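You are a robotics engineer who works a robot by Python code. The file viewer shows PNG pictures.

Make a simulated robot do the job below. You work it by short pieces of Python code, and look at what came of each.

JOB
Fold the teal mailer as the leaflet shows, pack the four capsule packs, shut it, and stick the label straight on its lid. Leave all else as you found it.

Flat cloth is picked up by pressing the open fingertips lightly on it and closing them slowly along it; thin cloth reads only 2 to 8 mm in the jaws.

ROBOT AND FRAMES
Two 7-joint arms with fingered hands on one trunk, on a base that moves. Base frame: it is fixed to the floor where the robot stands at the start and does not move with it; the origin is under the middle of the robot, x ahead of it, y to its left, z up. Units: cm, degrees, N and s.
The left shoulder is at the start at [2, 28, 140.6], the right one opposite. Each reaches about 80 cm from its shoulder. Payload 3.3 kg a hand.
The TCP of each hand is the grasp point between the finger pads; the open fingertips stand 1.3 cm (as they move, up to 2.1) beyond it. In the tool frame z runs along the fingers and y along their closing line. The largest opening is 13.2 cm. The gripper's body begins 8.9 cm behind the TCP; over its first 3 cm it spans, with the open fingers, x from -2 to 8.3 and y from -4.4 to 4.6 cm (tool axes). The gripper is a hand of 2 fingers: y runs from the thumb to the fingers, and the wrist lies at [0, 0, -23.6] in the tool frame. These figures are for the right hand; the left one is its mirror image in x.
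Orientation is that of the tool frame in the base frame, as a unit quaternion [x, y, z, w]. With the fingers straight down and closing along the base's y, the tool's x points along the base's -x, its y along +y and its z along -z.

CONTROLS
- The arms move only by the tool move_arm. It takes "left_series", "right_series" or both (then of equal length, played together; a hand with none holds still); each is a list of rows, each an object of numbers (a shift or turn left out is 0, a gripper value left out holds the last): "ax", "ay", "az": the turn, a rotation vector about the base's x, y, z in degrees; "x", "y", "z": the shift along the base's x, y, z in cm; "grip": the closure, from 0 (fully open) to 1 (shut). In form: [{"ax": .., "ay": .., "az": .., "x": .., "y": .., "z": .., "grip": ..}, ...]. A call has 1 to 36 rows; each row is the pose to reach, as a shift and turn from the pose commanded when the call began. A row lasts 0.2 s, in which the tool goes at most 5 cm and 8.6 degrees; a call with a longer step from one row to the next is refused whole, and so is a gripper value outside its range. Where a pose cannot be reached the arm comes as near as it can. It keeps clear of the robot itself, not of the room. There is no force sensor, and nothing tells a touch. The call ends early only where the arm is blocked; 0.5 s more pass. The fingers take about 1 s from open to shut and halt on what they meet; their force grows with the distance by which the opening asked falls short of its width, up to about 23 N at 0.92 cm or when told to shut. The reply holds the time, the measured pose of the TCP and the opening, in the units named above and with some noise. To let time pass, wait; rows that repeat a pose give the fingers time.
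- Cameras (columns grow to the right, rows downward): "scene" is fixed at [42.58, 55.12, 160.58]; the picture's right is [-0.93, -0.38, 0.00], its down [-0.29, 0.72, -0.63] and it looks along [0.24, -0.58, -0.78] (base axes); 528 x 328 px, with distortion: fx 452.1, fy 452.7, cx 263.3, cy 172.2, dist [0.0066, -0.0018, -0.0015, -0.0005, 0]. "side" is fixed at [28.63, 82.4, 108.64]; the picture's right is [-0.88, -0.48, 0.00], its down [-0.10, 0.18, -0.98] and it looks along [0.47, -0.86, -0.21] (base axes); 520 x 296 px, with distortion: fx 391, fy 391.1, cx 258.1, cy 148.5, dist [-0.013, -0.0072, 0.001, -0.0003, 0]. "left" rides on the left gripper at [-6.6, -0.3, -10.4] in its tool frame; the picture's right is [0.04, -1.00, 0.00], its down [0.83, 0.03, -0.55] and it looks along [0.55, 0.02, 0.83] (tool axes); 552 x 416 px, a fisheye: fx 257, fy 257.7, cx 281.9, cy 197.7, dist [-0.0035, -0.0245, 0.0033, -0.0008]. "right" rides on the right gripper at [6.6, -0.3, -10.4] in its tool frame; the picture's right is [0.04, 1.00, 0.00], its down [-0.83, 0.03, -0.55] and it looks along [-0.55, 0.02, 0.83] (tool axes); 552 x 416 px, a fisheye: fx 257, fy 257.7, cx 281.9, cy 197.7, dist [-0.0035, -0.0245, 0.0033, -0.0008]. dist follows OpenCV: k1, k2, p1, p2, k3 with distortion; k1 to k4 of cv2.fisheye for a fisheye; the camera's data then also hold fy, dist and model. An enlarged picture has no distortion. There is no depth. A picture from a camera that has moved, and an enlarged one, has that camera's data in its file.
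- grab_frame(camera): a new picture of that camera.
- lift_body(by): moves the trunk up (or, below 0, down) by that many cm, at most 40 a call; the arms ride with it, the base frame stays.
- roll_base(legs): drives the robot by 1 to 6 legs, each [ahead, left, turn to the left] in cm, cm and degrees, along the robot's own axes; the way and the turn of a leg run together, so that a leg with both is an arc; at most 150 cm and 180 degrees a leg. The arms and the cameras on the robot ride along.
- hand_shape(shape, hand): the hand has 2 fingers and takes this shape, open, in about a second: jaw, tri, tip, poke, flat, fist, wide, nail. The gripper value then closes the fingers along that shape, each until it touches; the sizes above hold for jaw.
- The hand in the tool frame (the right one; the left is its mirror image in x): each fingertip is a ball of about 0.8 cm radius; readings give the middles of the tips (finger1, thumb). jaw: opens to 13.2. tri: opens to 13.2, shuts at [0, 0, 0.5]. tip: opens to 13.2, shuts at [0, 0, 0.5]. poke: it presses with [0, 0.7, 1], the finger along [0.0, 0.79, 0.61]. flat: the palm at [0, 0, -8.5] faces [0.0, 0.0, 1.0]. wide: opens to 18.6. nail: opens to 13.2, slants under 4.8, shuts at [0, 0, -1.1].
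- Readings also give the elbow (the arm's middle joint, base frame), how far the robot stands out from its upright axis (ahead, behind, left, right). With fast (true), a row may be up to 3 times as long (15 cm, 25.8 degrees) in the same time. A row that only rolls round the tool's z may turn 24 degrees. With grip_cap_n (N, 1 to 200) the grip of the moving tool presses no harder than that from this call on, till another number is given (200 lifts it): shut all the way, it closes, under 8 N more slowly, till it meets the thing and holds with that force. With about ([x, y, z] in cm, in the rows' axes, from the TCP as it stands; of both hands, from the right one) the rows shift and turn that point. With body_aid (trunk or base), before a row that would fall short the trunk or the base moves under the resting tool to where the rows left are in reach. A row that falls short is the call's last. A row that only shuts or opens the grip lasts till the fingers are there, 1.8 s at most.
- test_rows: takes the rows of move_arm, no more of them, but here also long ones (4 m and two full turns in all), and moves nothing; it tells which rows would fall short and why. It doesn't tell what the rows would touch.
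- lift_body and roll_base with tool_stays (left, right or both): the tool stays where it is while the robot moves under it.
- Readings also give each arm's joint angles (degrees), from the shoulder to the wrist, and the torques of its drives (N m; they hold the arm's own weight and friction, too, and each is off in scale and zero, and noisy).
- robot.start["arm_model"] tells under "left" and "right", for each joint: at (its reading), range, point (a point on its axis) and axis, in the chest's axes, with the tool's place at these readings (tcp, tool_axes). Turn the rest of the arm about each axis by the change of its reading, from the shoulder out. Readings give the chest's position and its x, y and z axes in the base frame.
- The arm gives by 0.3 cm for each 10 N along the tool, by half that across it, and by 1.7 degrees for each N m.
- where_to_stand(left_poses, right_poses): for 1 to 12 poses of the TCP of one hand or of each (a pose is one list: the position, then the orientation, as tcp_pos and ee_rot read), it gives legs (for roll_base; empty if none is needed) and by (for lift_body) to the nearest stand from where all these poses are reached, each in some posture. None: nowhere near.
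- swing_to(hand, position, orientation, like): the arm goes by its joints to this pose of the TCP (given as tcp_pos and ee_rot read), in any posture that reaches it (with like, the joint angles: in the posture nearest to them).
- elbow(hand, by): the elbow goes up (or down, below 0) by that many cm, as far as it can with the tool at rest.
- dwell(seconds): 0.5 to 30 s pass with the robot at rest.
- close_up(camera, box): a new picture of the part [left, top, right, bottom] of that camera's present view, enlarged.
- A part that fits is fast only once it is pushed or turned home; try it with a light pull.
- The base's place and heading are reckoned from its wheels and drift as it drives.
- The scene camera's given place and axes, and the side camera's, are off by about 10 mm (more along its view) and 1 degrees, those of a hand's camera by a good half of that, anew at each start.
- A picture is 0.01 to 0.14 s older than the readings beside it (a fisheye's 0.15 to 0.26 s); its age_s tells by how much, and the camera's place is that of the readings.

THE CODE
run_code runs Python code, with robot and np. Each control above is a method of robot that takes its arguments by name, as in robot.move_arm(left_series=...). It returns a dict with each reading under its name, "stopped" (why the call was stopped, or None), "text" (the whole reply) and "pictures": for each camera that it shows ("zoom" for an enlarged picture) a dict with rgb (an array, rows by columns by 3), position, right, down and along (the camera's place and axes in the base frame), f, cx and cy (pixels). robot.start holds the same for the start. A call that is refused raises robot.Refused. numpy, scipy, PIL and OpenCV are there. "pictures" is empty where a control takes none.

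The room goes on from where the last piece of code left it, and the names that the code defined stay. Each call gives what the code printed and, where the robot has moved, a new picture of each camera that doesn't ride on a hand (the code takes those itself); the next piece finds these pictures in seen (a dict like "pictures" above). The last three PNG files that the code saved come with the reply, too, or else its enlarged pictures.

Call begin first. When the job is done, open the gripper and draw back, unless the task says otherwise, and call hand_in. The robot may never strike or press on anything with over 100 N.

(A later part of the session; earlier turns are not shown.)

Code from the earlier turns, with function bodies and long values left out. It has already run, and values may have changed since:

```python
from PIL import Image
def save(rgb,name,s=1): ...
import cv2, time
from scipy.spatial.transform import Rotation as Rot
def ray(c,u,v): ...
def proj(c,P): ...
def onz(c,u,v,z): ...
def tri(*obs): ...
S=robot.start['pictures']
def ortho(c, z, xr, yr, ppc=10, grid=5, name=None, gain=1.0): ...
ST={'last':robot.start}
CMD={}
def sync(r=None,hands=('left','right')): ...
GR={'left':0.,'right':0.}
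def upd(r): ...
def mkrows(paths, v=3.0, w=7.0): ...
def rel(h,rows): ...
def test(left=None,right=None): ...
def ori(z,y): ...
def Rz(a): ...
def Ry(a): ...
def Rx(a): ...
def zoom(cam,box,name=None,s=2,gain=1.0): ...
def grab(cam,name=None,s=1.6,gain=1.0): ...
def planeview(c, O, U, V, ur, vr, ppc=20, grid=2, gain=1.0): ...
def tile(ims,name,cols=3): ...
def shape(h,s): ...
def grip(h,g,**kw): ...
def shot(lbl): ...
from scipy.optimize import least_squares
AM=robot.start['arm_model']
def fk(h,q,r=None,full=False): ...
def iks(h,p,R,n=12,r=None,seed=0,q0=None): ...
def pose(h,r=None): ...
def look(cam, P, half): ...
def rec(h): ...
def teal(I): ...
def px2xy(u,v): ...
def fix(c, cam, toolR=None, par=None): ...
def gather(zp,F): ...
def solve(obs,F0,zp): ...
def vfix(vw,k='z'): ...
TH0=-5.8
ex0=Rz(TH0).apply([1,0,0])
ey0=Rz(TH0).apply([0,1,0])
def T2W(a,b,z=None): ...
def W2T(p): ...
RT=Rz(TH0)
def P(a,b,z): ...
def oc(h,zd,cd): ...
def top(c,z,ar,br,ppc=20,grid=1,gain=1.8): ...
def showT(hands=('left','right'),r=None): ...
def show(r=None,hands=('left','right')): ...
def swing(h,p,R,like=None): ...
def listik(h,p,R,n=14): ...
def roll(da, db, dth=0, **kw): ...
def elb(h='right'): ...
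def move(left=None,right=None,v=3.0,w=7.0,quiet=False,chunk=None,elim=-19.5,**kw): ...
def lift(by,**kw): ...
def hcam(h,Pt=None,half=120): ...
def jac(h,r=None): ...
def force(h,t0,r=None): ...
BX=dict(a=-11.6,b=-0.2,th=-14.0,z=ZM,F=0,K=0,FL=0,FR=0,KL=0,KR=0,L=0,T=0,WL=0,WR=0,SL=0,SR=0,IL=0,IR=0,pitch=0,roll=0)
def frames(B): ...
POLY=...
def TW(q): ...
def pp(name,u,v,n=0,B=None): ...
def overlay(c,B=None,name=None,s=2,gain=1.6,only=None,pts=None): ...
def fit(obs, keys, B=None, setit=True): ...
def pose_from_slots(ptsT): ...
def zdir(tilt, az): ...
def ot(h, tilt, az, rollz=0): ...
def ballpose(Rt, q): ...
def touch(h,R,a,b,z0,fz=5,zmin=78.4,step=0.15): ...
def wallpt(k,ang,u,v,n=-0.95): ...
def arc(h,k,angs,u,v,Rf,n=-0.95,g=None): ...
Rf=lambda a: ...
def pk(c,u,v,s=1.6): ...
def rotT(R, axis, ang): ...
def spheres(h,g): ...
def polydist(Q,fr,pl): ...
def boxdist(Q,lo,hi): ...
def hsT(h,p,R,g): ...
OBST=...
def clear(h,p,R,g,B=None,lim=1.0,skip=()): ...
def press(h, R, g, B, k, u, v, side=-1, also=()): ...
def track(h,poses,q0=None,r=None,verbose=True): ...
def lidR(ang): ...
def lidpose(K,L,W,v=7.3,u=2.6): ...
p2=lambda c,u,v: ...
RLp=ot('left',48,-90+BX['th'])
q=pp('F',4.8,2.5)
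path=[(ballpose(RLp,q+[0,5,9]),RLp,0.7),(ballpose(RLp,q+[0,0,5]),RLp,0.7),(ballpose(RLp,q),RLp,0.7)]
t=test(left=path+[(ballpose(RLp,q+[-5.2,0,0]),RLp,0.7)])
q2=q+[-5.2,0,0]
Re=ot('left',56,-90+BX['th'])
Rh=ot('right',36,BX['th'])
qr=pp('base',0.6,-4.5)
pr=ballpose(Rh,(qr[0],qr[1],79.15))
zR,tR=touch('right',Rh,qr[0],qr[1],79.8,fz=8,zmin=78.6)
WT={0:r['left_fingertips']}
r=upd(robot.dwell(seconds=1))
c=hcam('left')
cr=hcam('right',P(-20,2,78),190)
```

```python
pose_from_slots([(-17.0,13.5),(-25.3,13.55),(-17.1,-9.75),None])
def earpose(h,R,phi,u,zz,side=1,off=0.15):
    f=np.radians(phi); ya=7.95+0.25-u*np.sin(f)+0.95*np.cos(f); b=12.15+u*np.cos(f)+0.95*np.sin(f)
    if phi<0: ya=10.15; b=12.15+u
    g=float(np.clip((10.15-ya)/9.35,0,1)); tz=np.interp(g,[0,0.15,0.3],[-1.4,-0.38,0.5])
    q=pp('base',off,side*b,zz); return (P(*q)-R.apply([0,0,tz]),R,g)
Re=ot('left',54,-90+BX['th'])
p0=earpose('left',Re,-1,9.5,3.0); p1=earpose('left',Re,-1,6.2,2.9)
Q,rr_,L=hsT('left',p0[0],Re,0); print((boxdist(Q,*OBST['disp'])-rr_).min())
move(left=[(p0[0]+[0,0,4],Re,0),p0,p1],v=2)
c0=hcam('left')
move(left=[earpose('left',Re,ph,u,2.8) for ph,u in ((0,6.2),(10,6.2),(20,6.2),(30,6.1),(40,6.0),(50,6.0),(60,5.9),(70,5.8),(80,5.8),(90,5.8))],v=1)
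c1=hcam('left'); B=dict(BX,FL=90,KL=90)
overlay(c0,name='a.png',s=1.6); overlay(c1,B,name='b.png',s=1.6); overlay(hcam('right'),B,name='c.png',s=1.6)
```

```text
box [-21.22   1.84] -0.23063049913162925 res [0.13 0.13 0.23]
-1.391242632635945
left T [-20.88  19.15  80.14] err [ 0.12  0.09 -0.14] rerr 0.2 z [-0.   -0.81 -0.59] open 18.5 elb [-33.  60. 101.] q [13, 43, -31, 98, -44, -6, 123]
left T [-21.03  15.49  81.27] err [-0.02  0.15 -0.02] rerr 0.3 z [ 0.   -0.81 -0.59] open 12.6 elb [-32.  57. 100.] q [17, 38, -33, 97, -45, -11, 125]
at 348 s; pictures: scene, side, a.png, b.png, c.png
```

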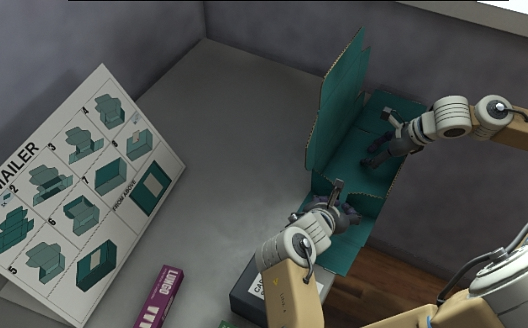

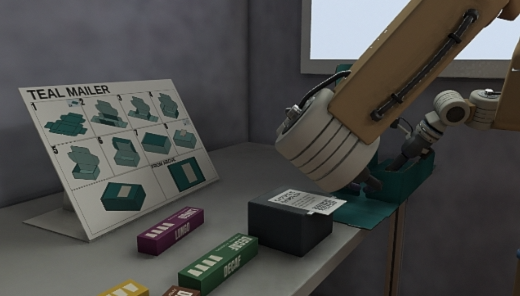

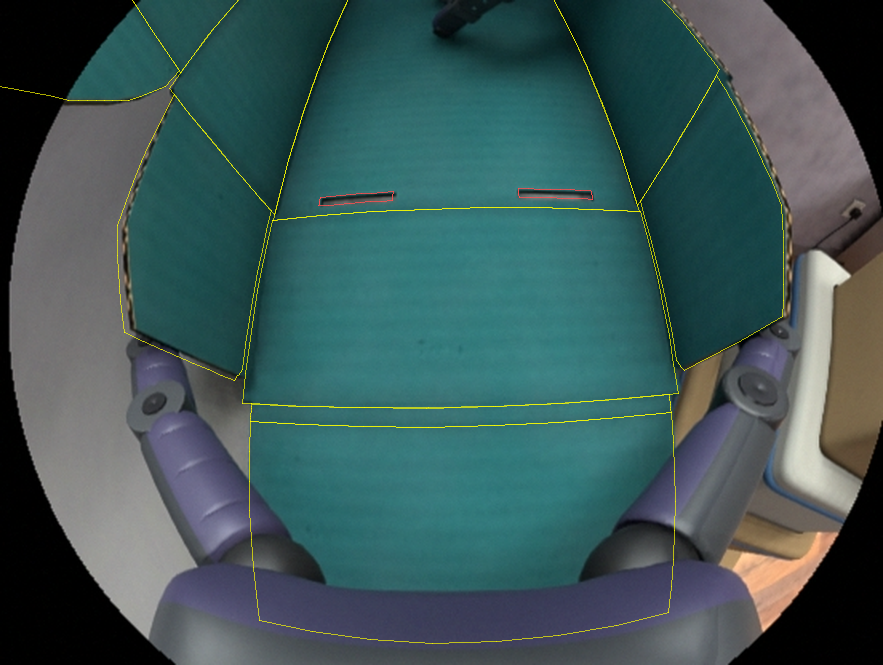

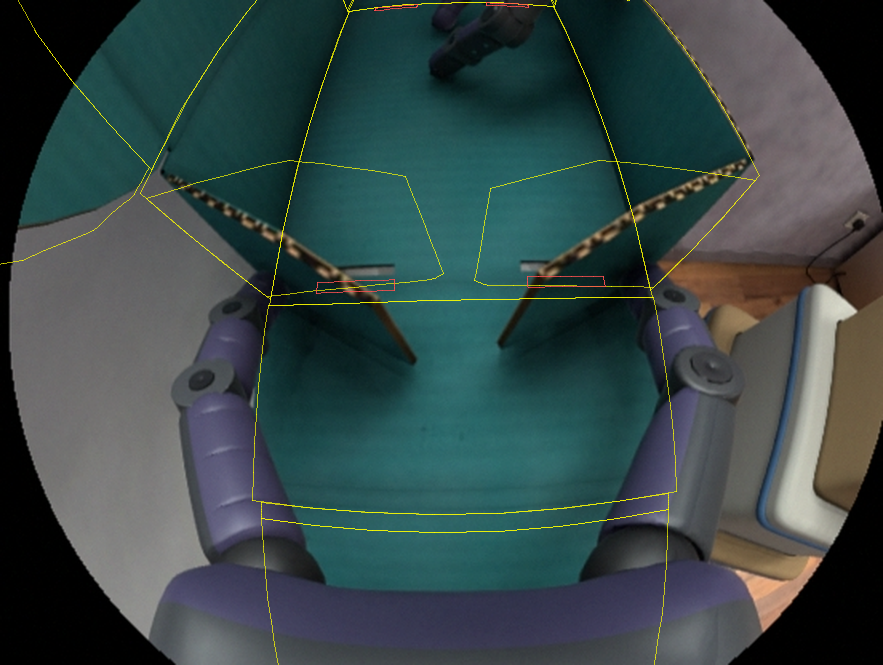

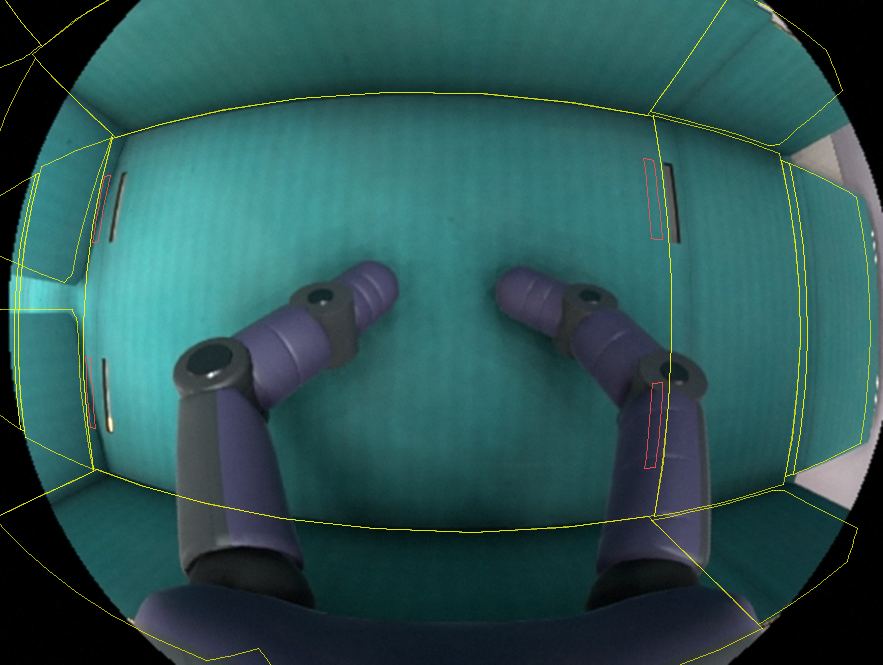

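```python
r=upd(robot.dwell(seconds=1)); print(r['left_opening'],r['left_fingertips'],GR)
show()
a=np.asarray(S['side']['rgb']).astype(int); b=np.asarray(grab('side')['rgb']).astype(int)
tile([Image.fromarray(np.clip(x[175:270,230:370]*2,0,255).astype(np.uint8)).resize((700,475),Image.LANCZOS) for x in (a,b)],'a.png',2)
zoom('scene',[270,160,400,260],'b.png',2,2)
```

```text
3.05 [[0.02, 2.17, 0.39], [-0.01, -2.3, 0.37]] {'left': 0.8288770053475937, 'right': 0.7}
left T [-21.02  15.49  81.19] err [-0.01  0.14 -0.1 ] rerr 0.2 z [-0.   -0.81 -0.59] open 3.05 elb [-32.  57. 100.] q [17, 38, -33, 97, -45, -11, 125]
right T [-21.22  -2.52  79.55] err [ 0.06 -0.06  0.11] rerr 0.2 z [ 0.59 -0.01 -0.81] open 3.61 elb [-62.  -8.  98.] q [28, 0, -39, 78, -22, -62, 125]
at 350 s; pictures: scene, side, a.png, b.png
```

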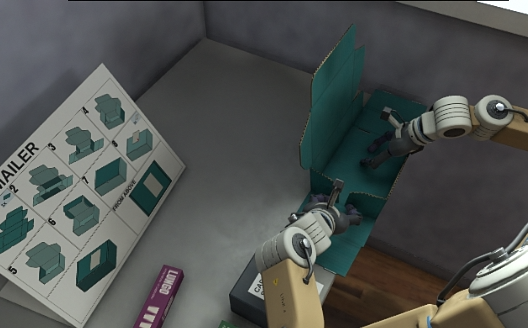

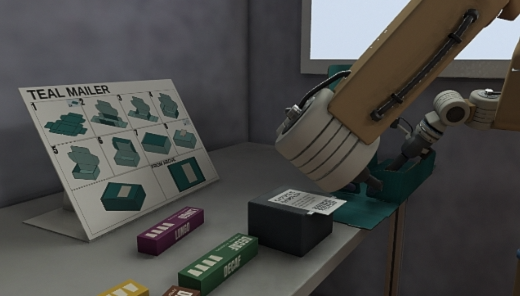

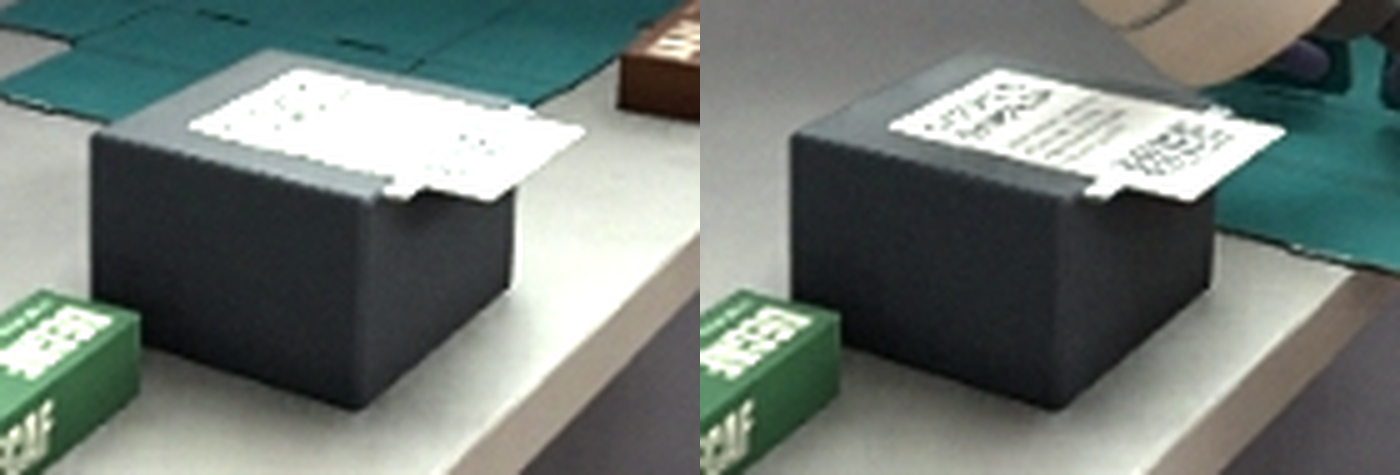

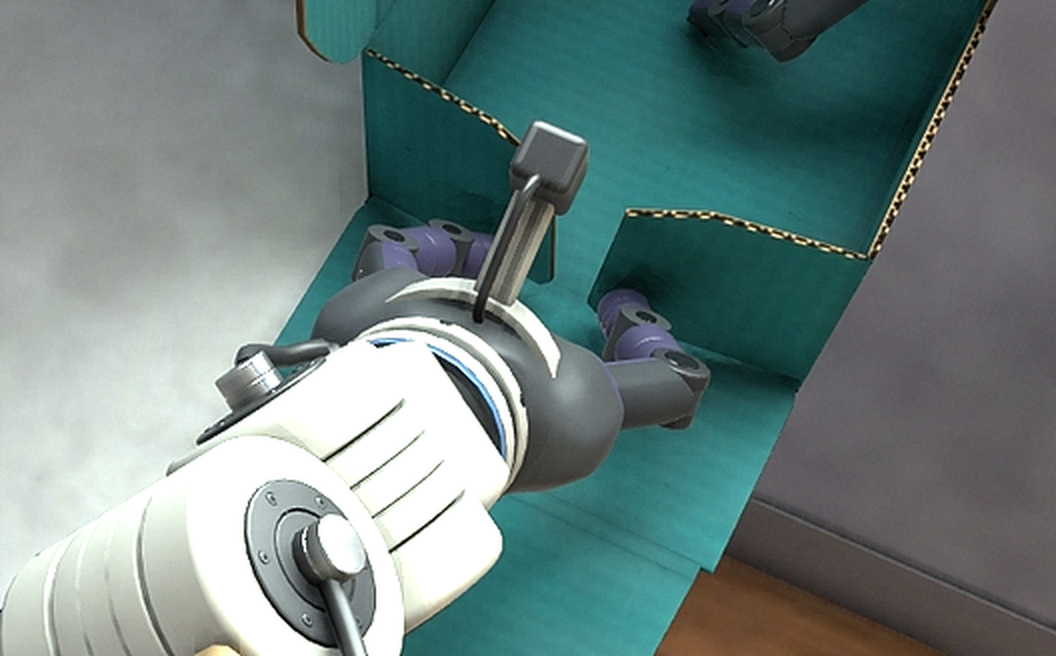

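```python
def findslots(c,B=None,z=78.35,show=None):
    B=B or BX; out=[]
    for sa,sb in ((1,1),(-1,1),(1,-1),(-1,-1)):
        q=pp('base',sa*4.2,sb*11.8,0,B); th=Rz(TH0+B['th'])
        I=planeview(c,P(q[0],q[1],z),-th.apply([0,1,0]),th.apply([1,0,0]),(-2.5,2.5),(-4,4),20,0)
        a=np.asarray(I).astype(np.float32); G=a[...,1]; t=(a[...,1]-a[...,0])
        t=t/np.maximum(cv2.GaussianBlur(t,(0,0),14),3)
        T=np.ones((85,29),np.float32); T[10:75,10:19]=0
        m=cv2.matchTemplate(t,T,cv2.TM_CCOEFF_NORMED); _,mx,_,(u,v)=cv2.minMaxLoc(m)
        d=Rz(B['th']).apply([4-(v+42.5)/20,2.5-(u+14.5)/20,0]); out.append(tuple(q[:2]+d[:2]) if mx>0.62 else None)
        if show: print(sa,sb,round(mx,2),q[:2]+d[:2])
    return out
def relocate(h='right',half=190):
    c=hcam(h,P(BX['a'],BX['b'],78.3),half); s=findslots(c,show=True)
    if sum(x is not None for x in s)>=2: pose_from_slots(s)
    return c
cr=relocate()
grip('left',0.805); robot.dwell(seconds=1)
def earpose2(R,phi,ya,zz,side=1,off=0.15):
    f=np.radians(phi); u=(8.2+0.95*np.cos(f)-ya)/np.sin(f); b=12.15+u*np.cos(f)+0.95*np.sin(f)
    return (ballpose(R,pp('base',off,side*b,zz)),R)
move(left=[earpose2(Re,ph,2.6,2.8) for ph in (90,100,110,120,130)],v=0.6)
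c1=hcam('left'); B=dict(BX,FL=130,KL=130)
overlay(c1,B,name='a.png',s=1.6); overlay(fix(zoom('scene',[270,140,400,250]),'scene'),B,name='b.png')
print(ST['last']['left_fingertips'])
```

```text
1 1 0.91 [-17.05  12.4 ]
-1 1 0.86 [-25.35  12.38]
1 -1 0.91 [-17.09 -10.8 ]
-1 -1 0.46 [-26.63  -8.96]
box [-21.23   0.73] -0.035577047522860006 res [0.13 0.17 0.28]
left T [-21.17   9.86  81.26] err [-0.1   0.06 -0.02] rerr 0.2 z [-0.   -0.81 -0.59] open 3.56 elb [-31.  52.  99.] q [23, 29, -37, 91, -45, -16, 124]
[[-0.02, 2.5, 0.49], [0.04, -2.46, 0.46]]
at 355 s; pictures: scene, side, a.png, b.png
```

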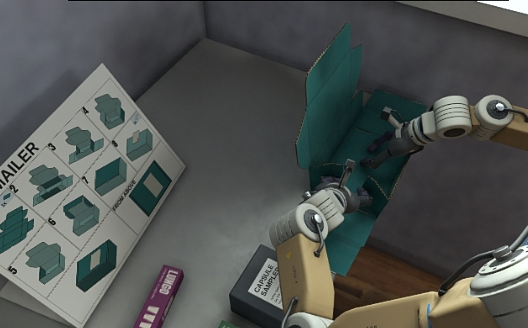

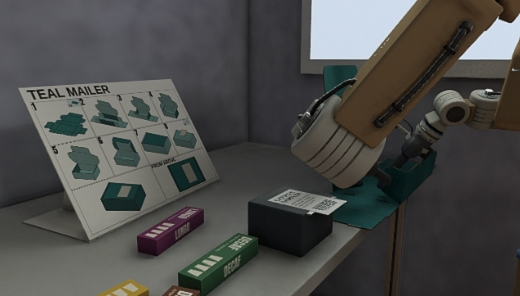

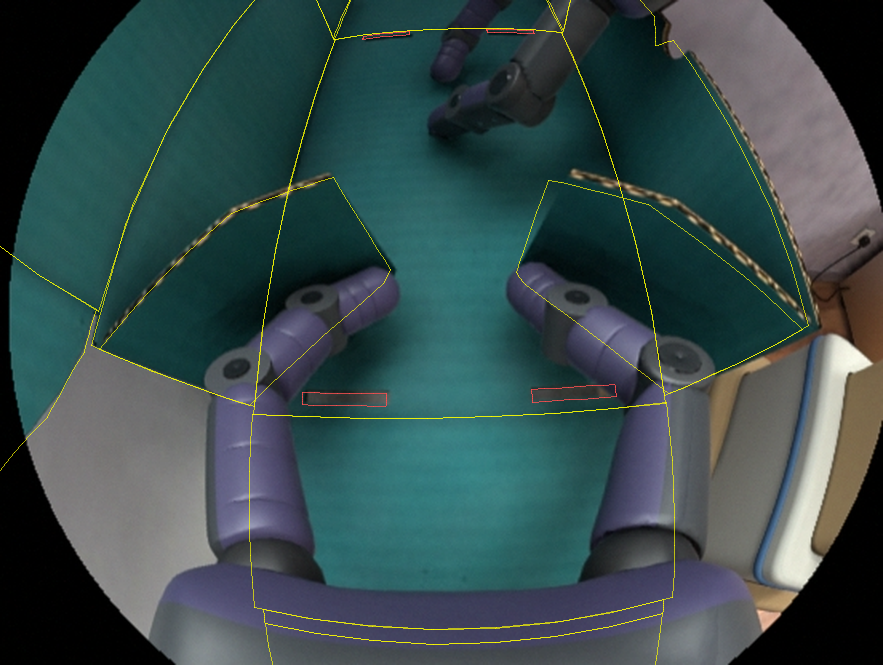

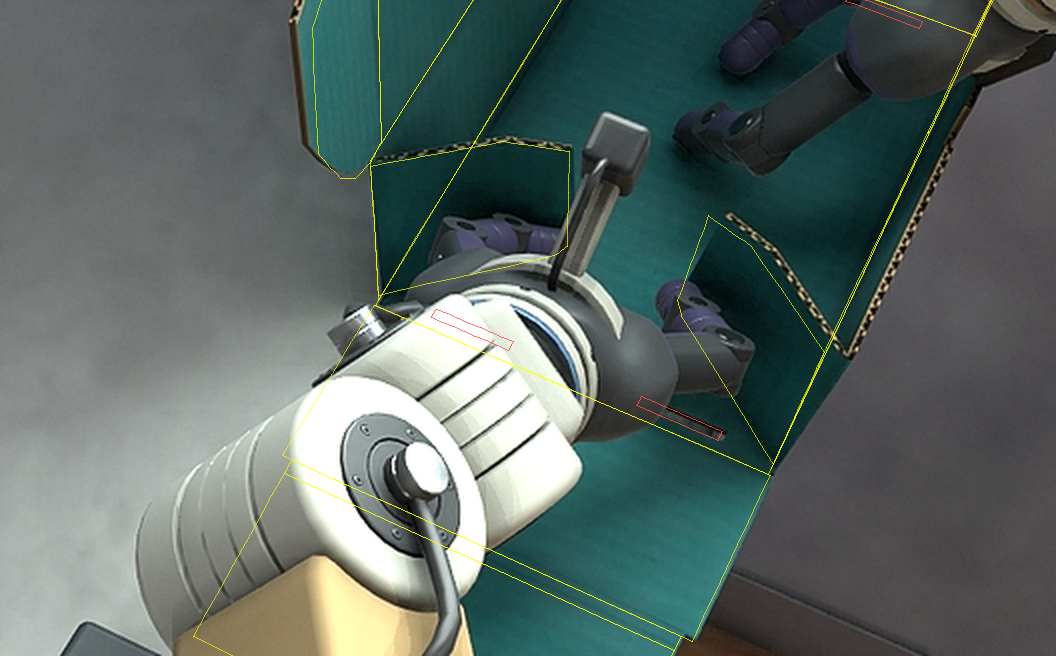

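```python
move(left=[(ballpose(Re,pp('base',0.15,15.5,3.2)),Re),(ballpose(Re,pp('base',0.15,17,9)),Re)],v=1.5)
BX.update(FL=90,KL=90)
c=hcam('left',P(-21,13,81),110); overlay(c,name='a.png')
```

```text
left T [-21.12  18.05  87.45] err [-0.05 -0.07 -0.03] rerr 0.2 z [-0.   -0.81 -0.59] open 3.7 elb [-31.  61. 103.] q [18, 46, -28, 111, -51, -11, 138]
at 358 s; pictures: scene, side, a.png
```

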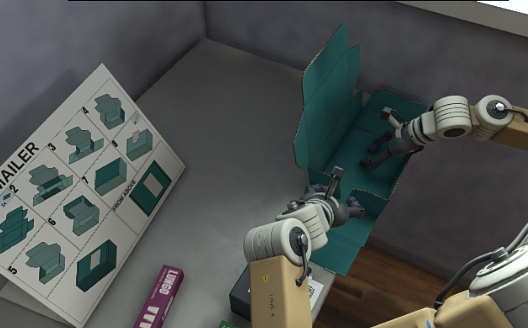

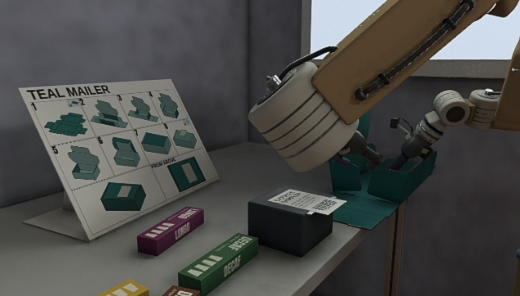

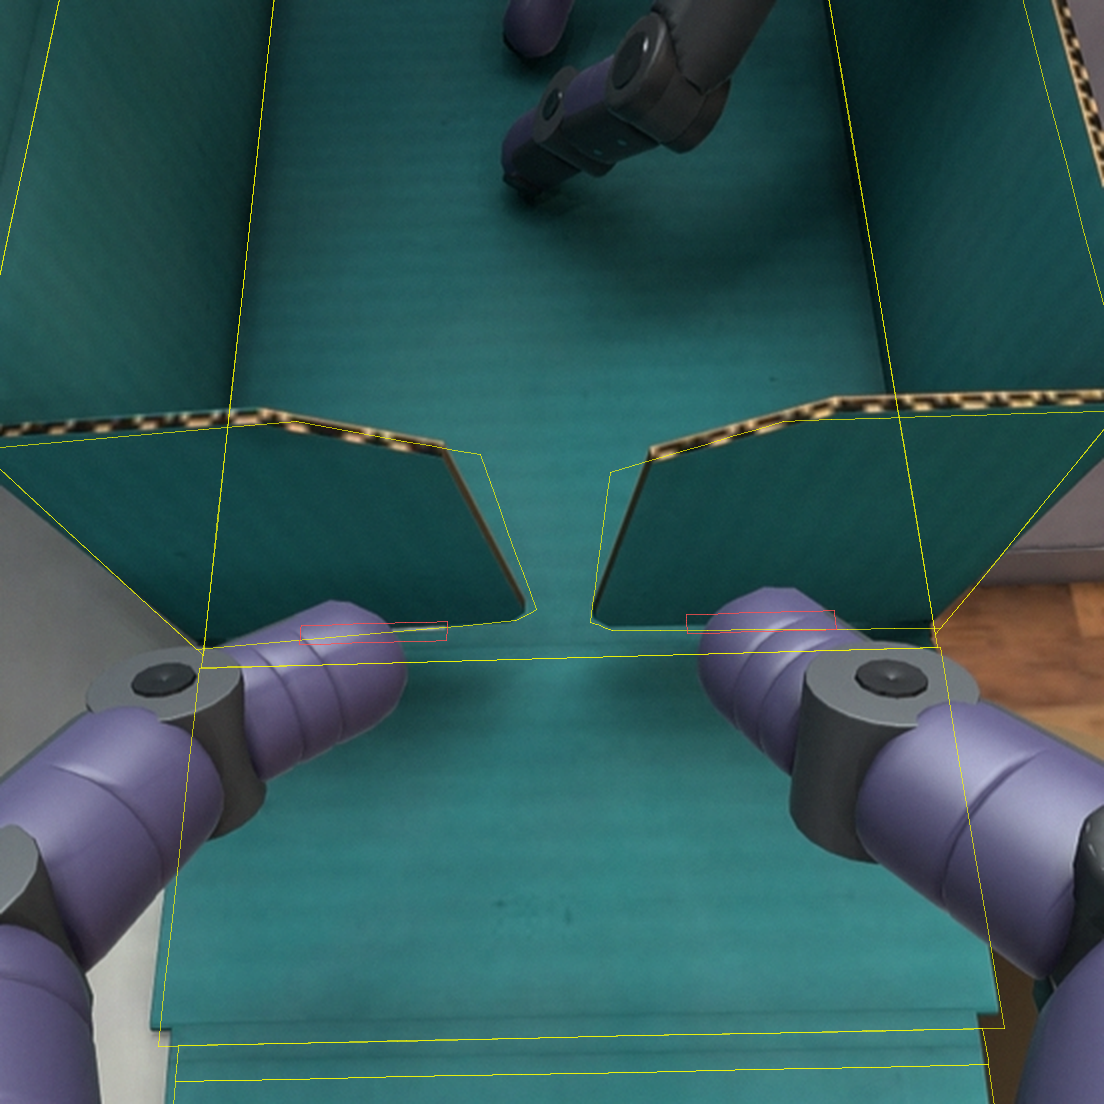

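```python
fit([p2(c,444,447)+('KL',7.5,6.0,0),p2(c,263,414)+('KL',5,7.3,0),p2(c,522,603)+('KL',7.5,0.7,0),p2(c,652,453)+('FL',7.5,6.0,0),p2(c,836,403)+('FL',5,7.3,0),p2(c,594,612)+('FL',7.5,0.7,0),
     p2(c,152,1028)+('SL',7.9,8,0.15),p2(c,997,1012)+('SL',7.9,-8,0.15)],['a','b','K','F','KL','FL'])
overlay(fix(zoom('scene',[250,10,440,280]),'scene'),name='b.png')
```

```text
{'a': -21.1, 'b': 0.43, 'K': 79.72, 'F': 81.12, 'KL': 87.36, 'FL': 86.37} res [0.05 0.07 0.05 0.01 0.02 0.02 0.04 0.02]
at 358 s; pictures: b.png
```

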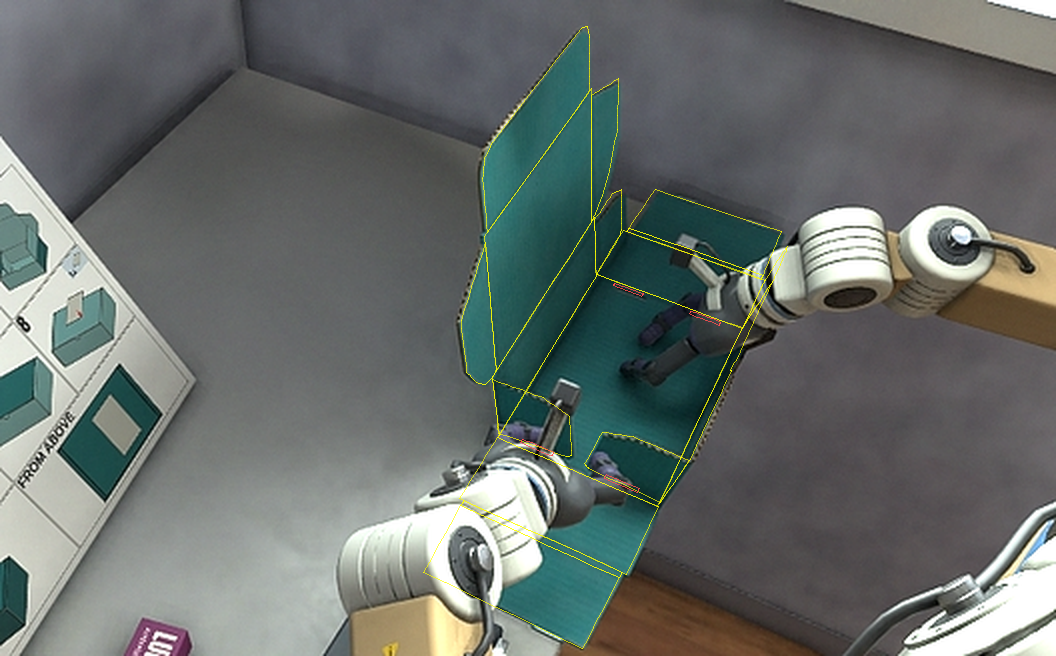

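```python
BX.update(b=0.55)
def rod(a,t):
    K=np.array([[0,-a[2],a[1]],[a[2],0,-a[0]],[-a[1],a[0],0]]); return np.eye(3)+np.sin(t)*K+(1-np.cos(t))*K@K
AMn={h:dict(p=np.array(m['point']),a=np.array(m['axis'])/np.linalg.norm(m['axis'],axis=1)[:,None],at=np.array(m['at']),tcp=np.array(m['tcp']),ax=Rot.from_matrix(np.array(m['tool_axes']).T).as_matrix(),rg=np.array(m['range'])) for h,m in AM.items()}
RTm=RT.as_matrix()
def chestT(r=None):
    r=r or ST['last']; return W2T(r['chest position']),RTm.T@Rot.from_matrix(np.array(r['chest axes'],float).T).as_matrix()
def fkT(h,q,ch):
    m=AMn[h]; cp,C=ch; R=np.eye(3);t=np.zeros(3);pts=np.zeros((7,3))
    for i in range(7):
        p=m['p'][i]; pts[i]=R@p+t; Ri=rod(m['a'][i],np.radians(q[i]-m['at'][i])); t=R@(p-Ri@p)+t; R=R@Ri
    return cp+C@(R@m['tcp']+t),C@R@m['ax'],cp+pts@C.T
def armsph(pts):
    return np.array([pts[3],0.67*pts[3]+0.33*pts[4],0.33*pts[3]+0.67*pts[4],pts[4],0.5*(pts[1]+pts[3])]),np.array([8.0,5.2,5.2,6.0,6.0])
def othersph(h,g=None,r=None):
    r=r or ST['last']; p,R=pose(h,r); Q,rr,L=hsT(h,p,R,GR[h] if g is None else g)
    A,ra=armsph(fkT(h,r[h+'_joint angles'],chestT(r))[2]); return np.vstack([Q,A]),np.r_[rr,ra]
OBST['disp']=((-23.5,34.2,78),(-11.5,46.5,85.6)); OBST['label']=((-27.5,36,84.8),(-20,44.5,86))
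def plan(h,q0,g,tg,B,Rpref=None,wR=0.02,other=None,mg=0.6,ch=None,touch=(),free=(),wq=0.004,elb=-13):
    # tg: list of (ball, table point); ball is 'fin', 'thu' or 'mid'; touch: panels that may be touched
    ch=ch or chestT(); C,rr,L=spheres(h,g); L=np.array(L); rg=AMn[h]['rg']; fr=frames(B); q0=np.array(q0,float)
    iF=int(np.where(L=='finT')[0][0]); iT=int(np.where(L=='thuT')[0][0]); tipish=np.isin(L,['finT','thuT','fin2','thu2'])
    Rp=None if Rpref is None else RTm.T@Rpref.as_matrix()
    def f(q,rep=False):
        p,R,pts=fkT(h,q,ch); Q=p+C@R.T; A,ra=armsph(pts); QA=np.vstack([Q,A]); rA=np.r_[rr,ra]; res=[]; info={}
        for t in tg:
            bq={'fin':Q[iF],'thu':Q[iT],'mid':(Q[iF]+Q[iT])/2}[t[0]]; res+=list((t[2] if len(t)>2 else 10)*(bq-np.array(t[1])))
        LL=list(L)+['elbow','fore','fore','j5','upper']
        def add(k,d,m):
            v=np.maximum(0,m-d); res.append(4*np.sqrt((v**2).sum()+1e-8)); i=d.argmin()
            if d[i]<0.9: info[k]='%s %.1f'%(LL[i],d[i])
        for k in POLY:
            if k in free: continue
            d=polydist(QA,fr[k],POLY[k])[0]-rA-0.15; add(k,d,np.r_[np.where(tipish,-0.03,0.25),np.full(5,mg)] if k in touch else mg)
        for k,(lo,hi) in OBST.items(): add(k,boxdist(QA,lo,hi)-rA,np.r_[np.where(tipish,0.25,mg),np.full(5,2.0)])
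        Ql=(QA[:-1]-ch[0])@ch[1]; add('trunk',np.r_[boxdist(Ql,(-14,-13,-150),(11.5,13,12))-rA[:-1],9],2.5)
        if other is not None: add('other',(np.linalg.norm(QA[:,None]-other[0][None],axis=2)-other[1][None]).min(1)-rA,2.5)
        m=np.minimum(q-rg[:,0],rg[:,1]-q); res+=list(0.06*np.maximum(0,14-m))+list(wq*(q-q0))
        if h=='right': res.append(0.3*max(0,elb-pts[3][1]))
        if Rp is not None: res+=list(wR*np.degrees(Rot.from_matrix(R@Rp.T).as_rotvec()))
        if rep: return p,R,pts,info,np.array(res[:3*len(tg)])
        return np.array(res)
    o=least_squares(f,np.clip(q0,rg[:,0]+1,rg[:,1]-1),bounds=(rg[:,0],rg[:,1]),max_nfev=40,x_scale=10)
    p,R,pts,info,e=f(o.x,True); z=R[:,2]; cam=R[:,0]*(1 if h=='right' else -1)
    txt='T %s tilt %.0f az %.0f cam %s q %s elb %s e %.2f c %.2f %s'%(np.round(p,1),np.degrees(np.arccos(-z[2])),np.degrees(np.arctan2(z[1],z[0])),np.round(cam,1),np.round(o.x).astype(int).tolist(),np.round(pts[3]),np.abs(e).max()/10,o.cost,info)
    return dict(q=o.x,wp=(P(*p),RT*Rot.from_matrix(R),g),txt=txt,cost=o.cost)
oR=othersph('right')
t_=time.time()
for ball,rl in (('thu',90),('fin',-90)):
  Rp=ot('left',68,-58,rl); print(ball,RT.inv().apply(Rp.apply([0,1,0])))
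  q=np.array([0,50,-20,110,-40,-10,130-rl if rl>0 else -140.]); 
  for Sg in (0,15,30,45,60,75,90):
    B=dict(BX,SL=Sg); v=np.interp(Sg,[0,15,45],[-6.4,-6.4,-5.0])
    s=plan('left',q,0.3,[(ball,pp('SL',7.0,v,-0.95,B))],B,Rp,other=oR,touch=('SL','PL','IL')); q=s['q']; print(Sg,s['txt'])
print(time.time()-t_)
```

```text
thu [ 0.2  -0.32  0.93]
0 T [-32.8  19.5  76.4] tilt 28 az -51 cam [-0.   0.9 -0.4] q [20, 27, -59, 118, -58, -76, -23] elb [-34.  52.  98.] e 0.15 c 16.41 {'SL': 'thu2 -0.9', 'PL': 'thu2 -0.4', 'IL': 'thu2 0.2', 'table': 'thuT 0.4'}
15 T [-32.1  22.2  77.2] tilt 26 az -43 cam [ 0.5  0.9 -0.1] q [2, 19, -35, 122, -68, -85, -70] elb [-42.  53.  95.] e 0.09 c 22.19 {'SL': 'thu2 -0.9', 'PL': 'thu2 -0.6', 'IL': 'thu2 -0.1', 'table': 'thuT 0.8'}
30 T [-30.6  15.7  79.5] tilt 20 az 25 cam [-0.7  0.7 -0.1] q [22, -2, -53, 95, -11, -115, -45] elb [-39.  39.  96.] e 0.09 c 16.93 {'SL': 'thu2 -0.9', 'PL': 'thu2 -0.5', 'IL': 'thu2 0.1'}
45 T [-28.6  13.7  81.2] tilt 25 az 20 cam [-0.8  0.5 -0.3] q [30, -2, -62, 91, 0, -115, -33] elb [-37.  37.  98.] e 0.31 c 25.49 {'base': 'finT 0.9', 'F': 'finT 0.6', 'SL': 'thu2 -1.0', 'PL': 'thu2 -0.6', 'IL': 'thu2 -0.1'}
60 T [-28.8  12.8  83.3] tilt 18 az 8 cam [-0.8  0.5 -0.2] q [26, -3, -52, 98, 0, -115, -40] elb [-38.  37.  97.] e 0.15 c 42.87 {'F': 'finT 0.6', 'SL': 'thu2 -0.4', 'PL': 'thu2 -0.7', 'IL': 'thu2 -0.9'}
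75 T [-27.3  11.1  87.3] tilt 36 az -48 cam [-0.9 -0.  -0.4] q [17, 13, -50, 121, -2, -91, -11] elb [-38.  46.  95.] e 0.02 c 0.61 {'SL': 'thuT -0.0', 'PL': 'thu2 0.2', 'IL': 'thu2 0.4'}
90 T [-25.2  11.8  90.1] tilt 60 az -58 cam [-0.9 -0.5 -0.1] q [0, 22, -44, 127, 13, -55, 6] elb [-42.  54.  95.] e 0.09 c 2.25 {'FL': 'thuT 0.1', 'SL': 'thuT 0.1', 'PL': 'thuT 0.4'}
fin [-0.2   0.32 -0.93]
0 T [-24.7  17.7  81. ] tilt 50 az -85 cam [ 0.8  0.4 -0.4] q [9, 40, -32, 110, -41, -23, -111] elb [-35.  60. 100.] e 0.18 c 31.85 {'FL': 'thuT 0.6', 'SL': 'fin2 -0.2', 'PL': 'fin2 -0.6', 'IL': 'fin2 -0.8', 'table': 'finT 0.4'}
15 T [-26.5  18.9  84.3] tilt 69 az -63 cam [ 0.9  0.5 -0.1] q [-15, 39, -41, 119, 11, -16, -157] elb [-44.  64.  99.] e 0.00 c 0.05 {'SL': 'finT 0.0', 'PL': 'fin2 0.2', 'IL': 'fin1 0.2', 'table': 'finT 0.8'}
30 T [-25.8  18.3  86.1] tilt 68 az -61 cam [ 0.9  0.5 -0. ] q [-11, 39, -44, 123, 14, -24, -158] elb [-43.  63.  99.] e 0.00 c 0.00 {'SL': 'finT 0.0', 'PL': 'fin2 0.3', 'IL': 'fin0 0.5'}
45 T [-25.1  17.4  87.7] tilt 68 az -60 cam [ 0.9  0.5 -0. ] q [-8, 39, -46, 125, 15, -28, -158] elb [-41.  63.  99.] e 0.00 c 0.00 {'SL': 'finT 0.0', 'PL': 'finT 0.4', 'IL': 'fin2 0.8'}
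60 T [-25.1  16.1  89. ] tilt 68 az -60 cam [ 0.9  0.5 -0. ] q [-4, 38, -48, 127, 16, -33, -158] elb [-40.  62.  98.] e 0.00 c 0.00 {'SL': 'finT 0.0', 'PL': 'finT 0.4', 'IL': 'finT 0.9'}
75 T [-25.1  14.5  89.9] tilt 68 az -61 cam [ 0.9  0.5 -0. ] q [0, 36, -51, 127, 17, -36, -158] elb [-39.  60.  98.] e 0.00 c 0.00 {'SL': 'finT 0.0', 'PL': 'finT 0.4', 'IL': 'finT 0.9'}
90 T [-25.4  12.7  90.4] tilt 69 az -64 cam [ 0.9  0.4 -0. ] q [3, 36, -51, 125, 13, -35, -157] elb [-38.  59.  98.] e 0.08 c 2.16 {'FL': 'finT 0.1', 'SL': 'finT 0.1', 'PL': 'finT 0.4', 'IL': 'thu2 0.9'}
17.38896083831787
at 358 s; pictures: none, as the robot has not moved
```

```python
def ikT(h,p,R,q0,ch=None):
    ch=ch or chestT(); rg=AMn[h]['rg']; pt=W2T(p); Rp=RTm.T@R.as_matrix(); q0=np.array(q0,float)
    def f(q):
        pp_,RR,pts=fkT(h,q,ch); m=np.minimum(q-rg[:,0],rg[:,1]-q)
        return np.r_[pp_-pt,20*Rot.from_matrix(RR@Rp.T).as_rotvec(),0.002*(q-q0),0.01*np.maximum(0,20-m)]
    o=least_squares(f,np.clip(q0,rg[:,0]+1,rg[:,1]-1),bounds=(rg[:,0],rg[:,1]),max_nfev=60,x_scale=10); return o.x,np.linalg.norm(o.fun[:6])
def tippose(h,R,g,ball,q):
    C,rr,L=spheres(h,g); c={'fin':C[L.index('finT')],'thu':C[L.index('thuT')],'mid':np.array([0,0,0.48])}[ball]
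    return P(*q)-R.apply(c)
Rp=ot('left',70,-55,90)
q=np.array([-15,39,-41,119,11,-16,22.]); sols=[]
for Sg,dz,da in ((0,-1.2,-3),(0,-1.2,0),(0,0,0),(15,0,0),(30,0,0),(45,0,0),(60,0,0),(75,0,0),(86,0,0)):
    B=dict(BX,SL=Sg); v=np.interp(Sg,[0,15,45],[-6.6,-6.6,-5.0]); tp=pp('SL',6.6,v,-0.95,B)+[da,0,dz]
    q,e=ikT('left',tippose('left',Rp,0.3,'thu',tp),Rp,q)
    s=plan('left',q,0.3,[('thu',tp)],B,Rp,other=oR,touch=('SL','PL','IL','FL')); q=s['q']; sols.append(s); print(Sg,s['txt'])
```

```text
0 T [-29.9  18.5  81.3] tilt 70 az -55 cam [-0.8 -0.6  0. ] q [-21, 27, -45, 114, 24, -11, 6] elb [-50.  61.  97.] e 0.00 c 0.00 {}
0 T [-26.9  18.5  81.3] tilt 70 az -55 cam [-0.8 -0.6 -0. ] q [-18, 29, -43, 112, 21, -12, 11] elb [-48.  61.  97.] e 0.00 c 0.00 {'SL': 'thu2 0.5', 'PL': 'thu2 0.4', 'IL': 'thu1 0.4', 'table': 'thuT 0.6'}
0 T [-27.8  19.8  82.7] tilt 87 az -54 cam [-0.8 -0.6 -0. ] q [-21, 26, -43, 100, 26, 17, 12] elb [-50.  61.  97.] e 0.00 c 0.07 {'SL': 'thu2 -0.0', 'PL': 'thu2 -0.0', 'IL': 'thu2 0.0', 'table': 'thuT 0.6'}
15 T [-27.2  18.9  84.4] tilt 75 az -53 cam [-0.8 -0.6 -0. ] q [-20, 29, -43, 116, 24, -8, 8] elb [-49.  62.  97.] e 0.00 c 0.01 {'SL': 'thu2 -0.0', 'PL': 'thu2 -0.0', 'IL': 'thu2 0.0', 'table': 'thuT 0.9'}
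30 T [-26.1  18.1  86. ] tilt 70 az -55 cam [-0.8 -0.6 -0. ] q [-17, 30, -42, 122, 20, -22, 9] elb [-47.  62.  97.] e 0.00 c 0.00 {'SL': 'thuT 0.0', 'PL': 'thu2 0.2', 'IL': 'thu2 0.3'}
45 T [-25.3  17.2  87.5] tilt 70 az -55 cam [-0.8 -0.6 -0. ] q [-15, 30, -41, 124, 20, -26, 10] elb [-46.  61.  97.] e 0.00 c 0.00 {'SL': 'thuT 0.0', 'PL': 'thu2 0.4', 'IL': 'thu2 0.7'}
60 T [-25.3  16.   88.7] tilt 70 az -55 cam [-0.8 -0.6  0. ] q [-13, 28, -42, 126, 20, -30, 8] elb [-46.  60.  96.] e 0.00 c 0.00 {'SL': 'thuT 0.0', 'PL': 'thu2 0.6'}
75 T [-25.3  14.5  89.6] tilt 70 az -55 cam [-0.8 -0.6  0. ] q [-11, 25, -43, 126, 21, -33, 6] elb [-46.  58.  96.] e 0.00 c 0.00 {'SL': 'thuT 0.0', 'PL': 'thuT 0.7'}
86 T [-25.3  13.3  90. ] tilt 70 az -55 cam [-0.8 -0.6  0. ] q [-9, 23, -44, 125, 21, -34, 4] elb [-46.  57.  95.] e 0.00 c 0.00 {'FL': 'thuT 0.5', 'SL': 'thuT 0.0', 'PL': 'thuT 0.7'}
at 358 s; pictures: none, as the robot has not moved
```

```python
move(right=[(CMD['right'][0]+[0,0,-0.2],None)],quiet=True); print(force('right',tR))
move(left=[(P(-23,21,93),Re)],quiet=True); shape('left','jaw'); robot.dwell(seconds=1)
w0=sols[0]['wp']; w0=(w0[0]-0.8*ex0,w0[1],0.3)
path=[(w0[0]+[0,0,10],w0[1],0.3),w0,sols[1]['wp']]
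t=test(left=path)
move(left=path[:1]); move(left=path[1:],v=1.5); print(ST['last']['left_fingertips'])
overlay(hcam('left'),name='a.png',s=1.6)
move(left=[(sols[3]['wp'][0]-[0,0,1.5],sols[3]['wp'][1])]+[s['wp'] for s in sols[3:6]],v=1)
BX['SL']=45
overlay(fix(zoom('scene',[250,110,440,300]),'scene'),name='b.png'); overlay(hcam('left'),name='c.png',s=1.6)
```

```text
[  2.39   1.2  -13.02]
every row is in reach
left fingertips at the last pose, as now bent (base frame): [[45.4, -1.5, 88.0], [42.9, 3.0, 74.2]]
left T [-30.49  18.53  91.29] err [ 0.2   0.07 -0.04] rerr 0.3 z [ 0.54 -0.77 -0.34] open 9.2 elb [-62.  57.  99.] q [-39, 4, -17, 137, -7, -28, -8]
left T [-26.9   18.49  81.23] err [-0.02  0.02 -0.1 ] rerr 0.2 z [ 0.54 -0.77 -0.34] open 9.2 elb [-58.  56.  96.] q [-30, 7, -13, 113, -10, -11, -3]
[[0.06, 5.36, 0.6], [0.04, -5.5, 0.56]]
left T [-25.31  17.25  87.43] err [-0.02  0.05 -0.05] rerr 0.2 z [ 0.54 -0.77 -0.34] open 9.35 elb [-56.  55.  96.] q [-27, 7, -13, 125, -11, -26, 1]
at 370 s; pictures: scene, side, a.png, b.png, c.png
```

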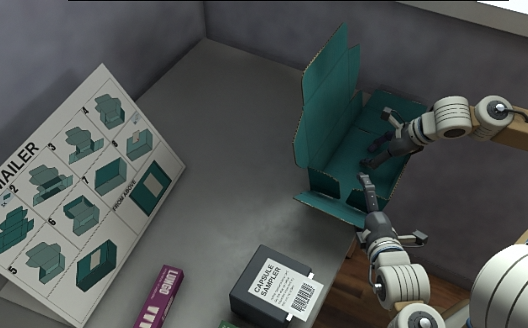

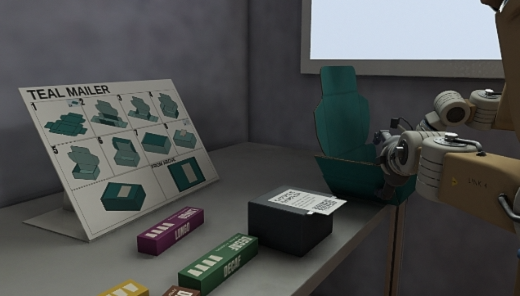

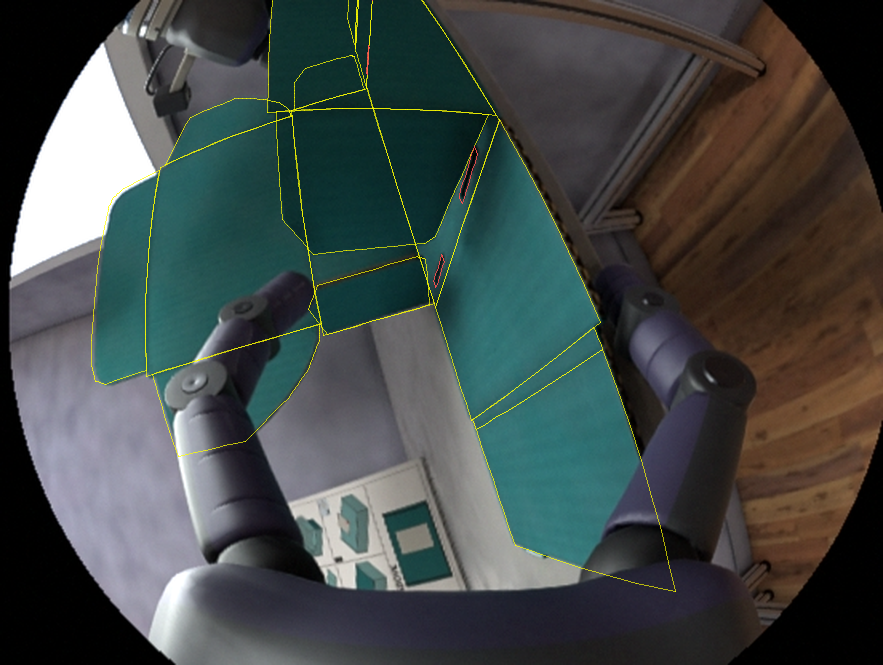

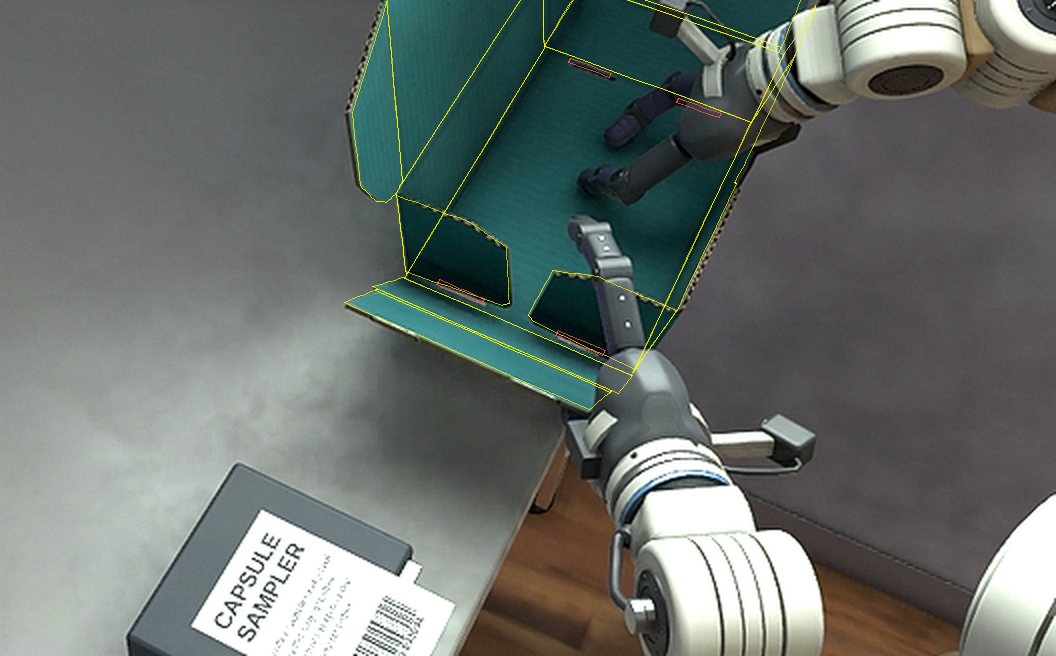

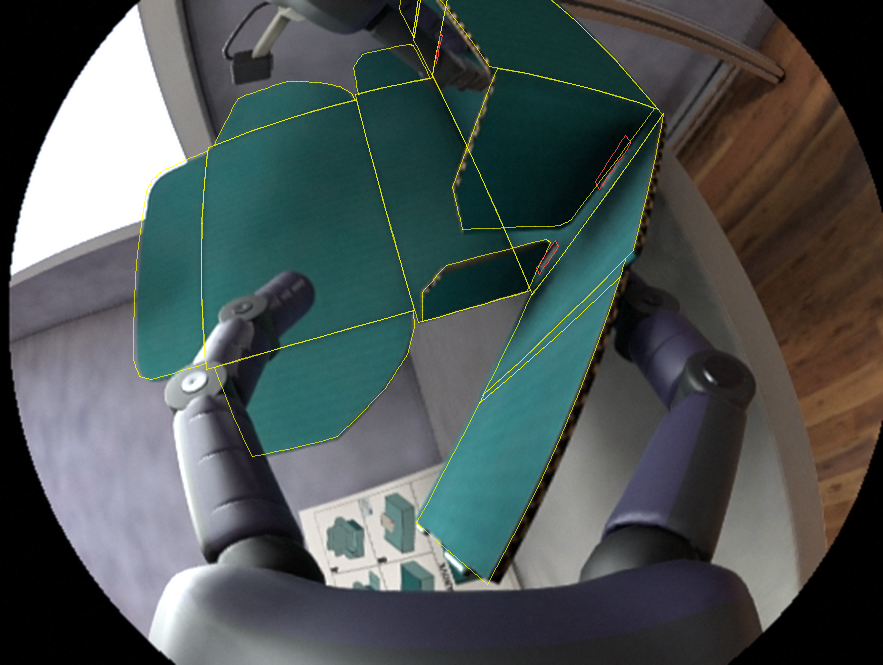

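```python
s90=(sols[8]['wp'][0]-0.5*ey0,sols[8]['wp'][1],0.3)
move(left=[s['wp'] for s in sols[6:]]+[s90],v=1)
BX['SL']=90
overlay(fix(zoom('scene',[250,110,440,300]),'scene'),name='a.png'); overlay(hcam('left'),name='b.png',s=1.6)
move(left=[sols[k]['wp'] for k in (8,7,6,5)],v=1.5)
w=sols[5]['wp']; move(left=[(w[0]-4*ex0+2.5*ey0,w[1])],v=1.5)
BX['SL']=52
c=hcam('left'); overlay(c,name='c.png',s=1.6)
```

```text
left T [-25.31  12.94  89.94] err [-0.02  0.17 -0.06] rerr 0.3 z [ 0.54 -0.77 -0.35] open 9.25 elb [-57.  51.  95.] q [-23, 0, -18, 125, -7, -34, -6]
left T [-25.14  17.3   87.48] err [0.14 0.1  0.  ] rerr 0.1 z [ 0.54 -0.77 -0.34] open 9.3 elb [-56.  55.  96.] q [-27, 8, -13, 125, -11, -26, 1]
left T [-29.3   19.7   87.62] err [-0.01 -0.    0.14] rerr 0.1 z [ 0.54 -0.77 -0.34] open 9.3 elb [-60.  58.  98.] q [-38, 7, -13, 130, -10, -21, -3]
at 376 s; pictures: scene, side, a.png, b.png, c.png
```

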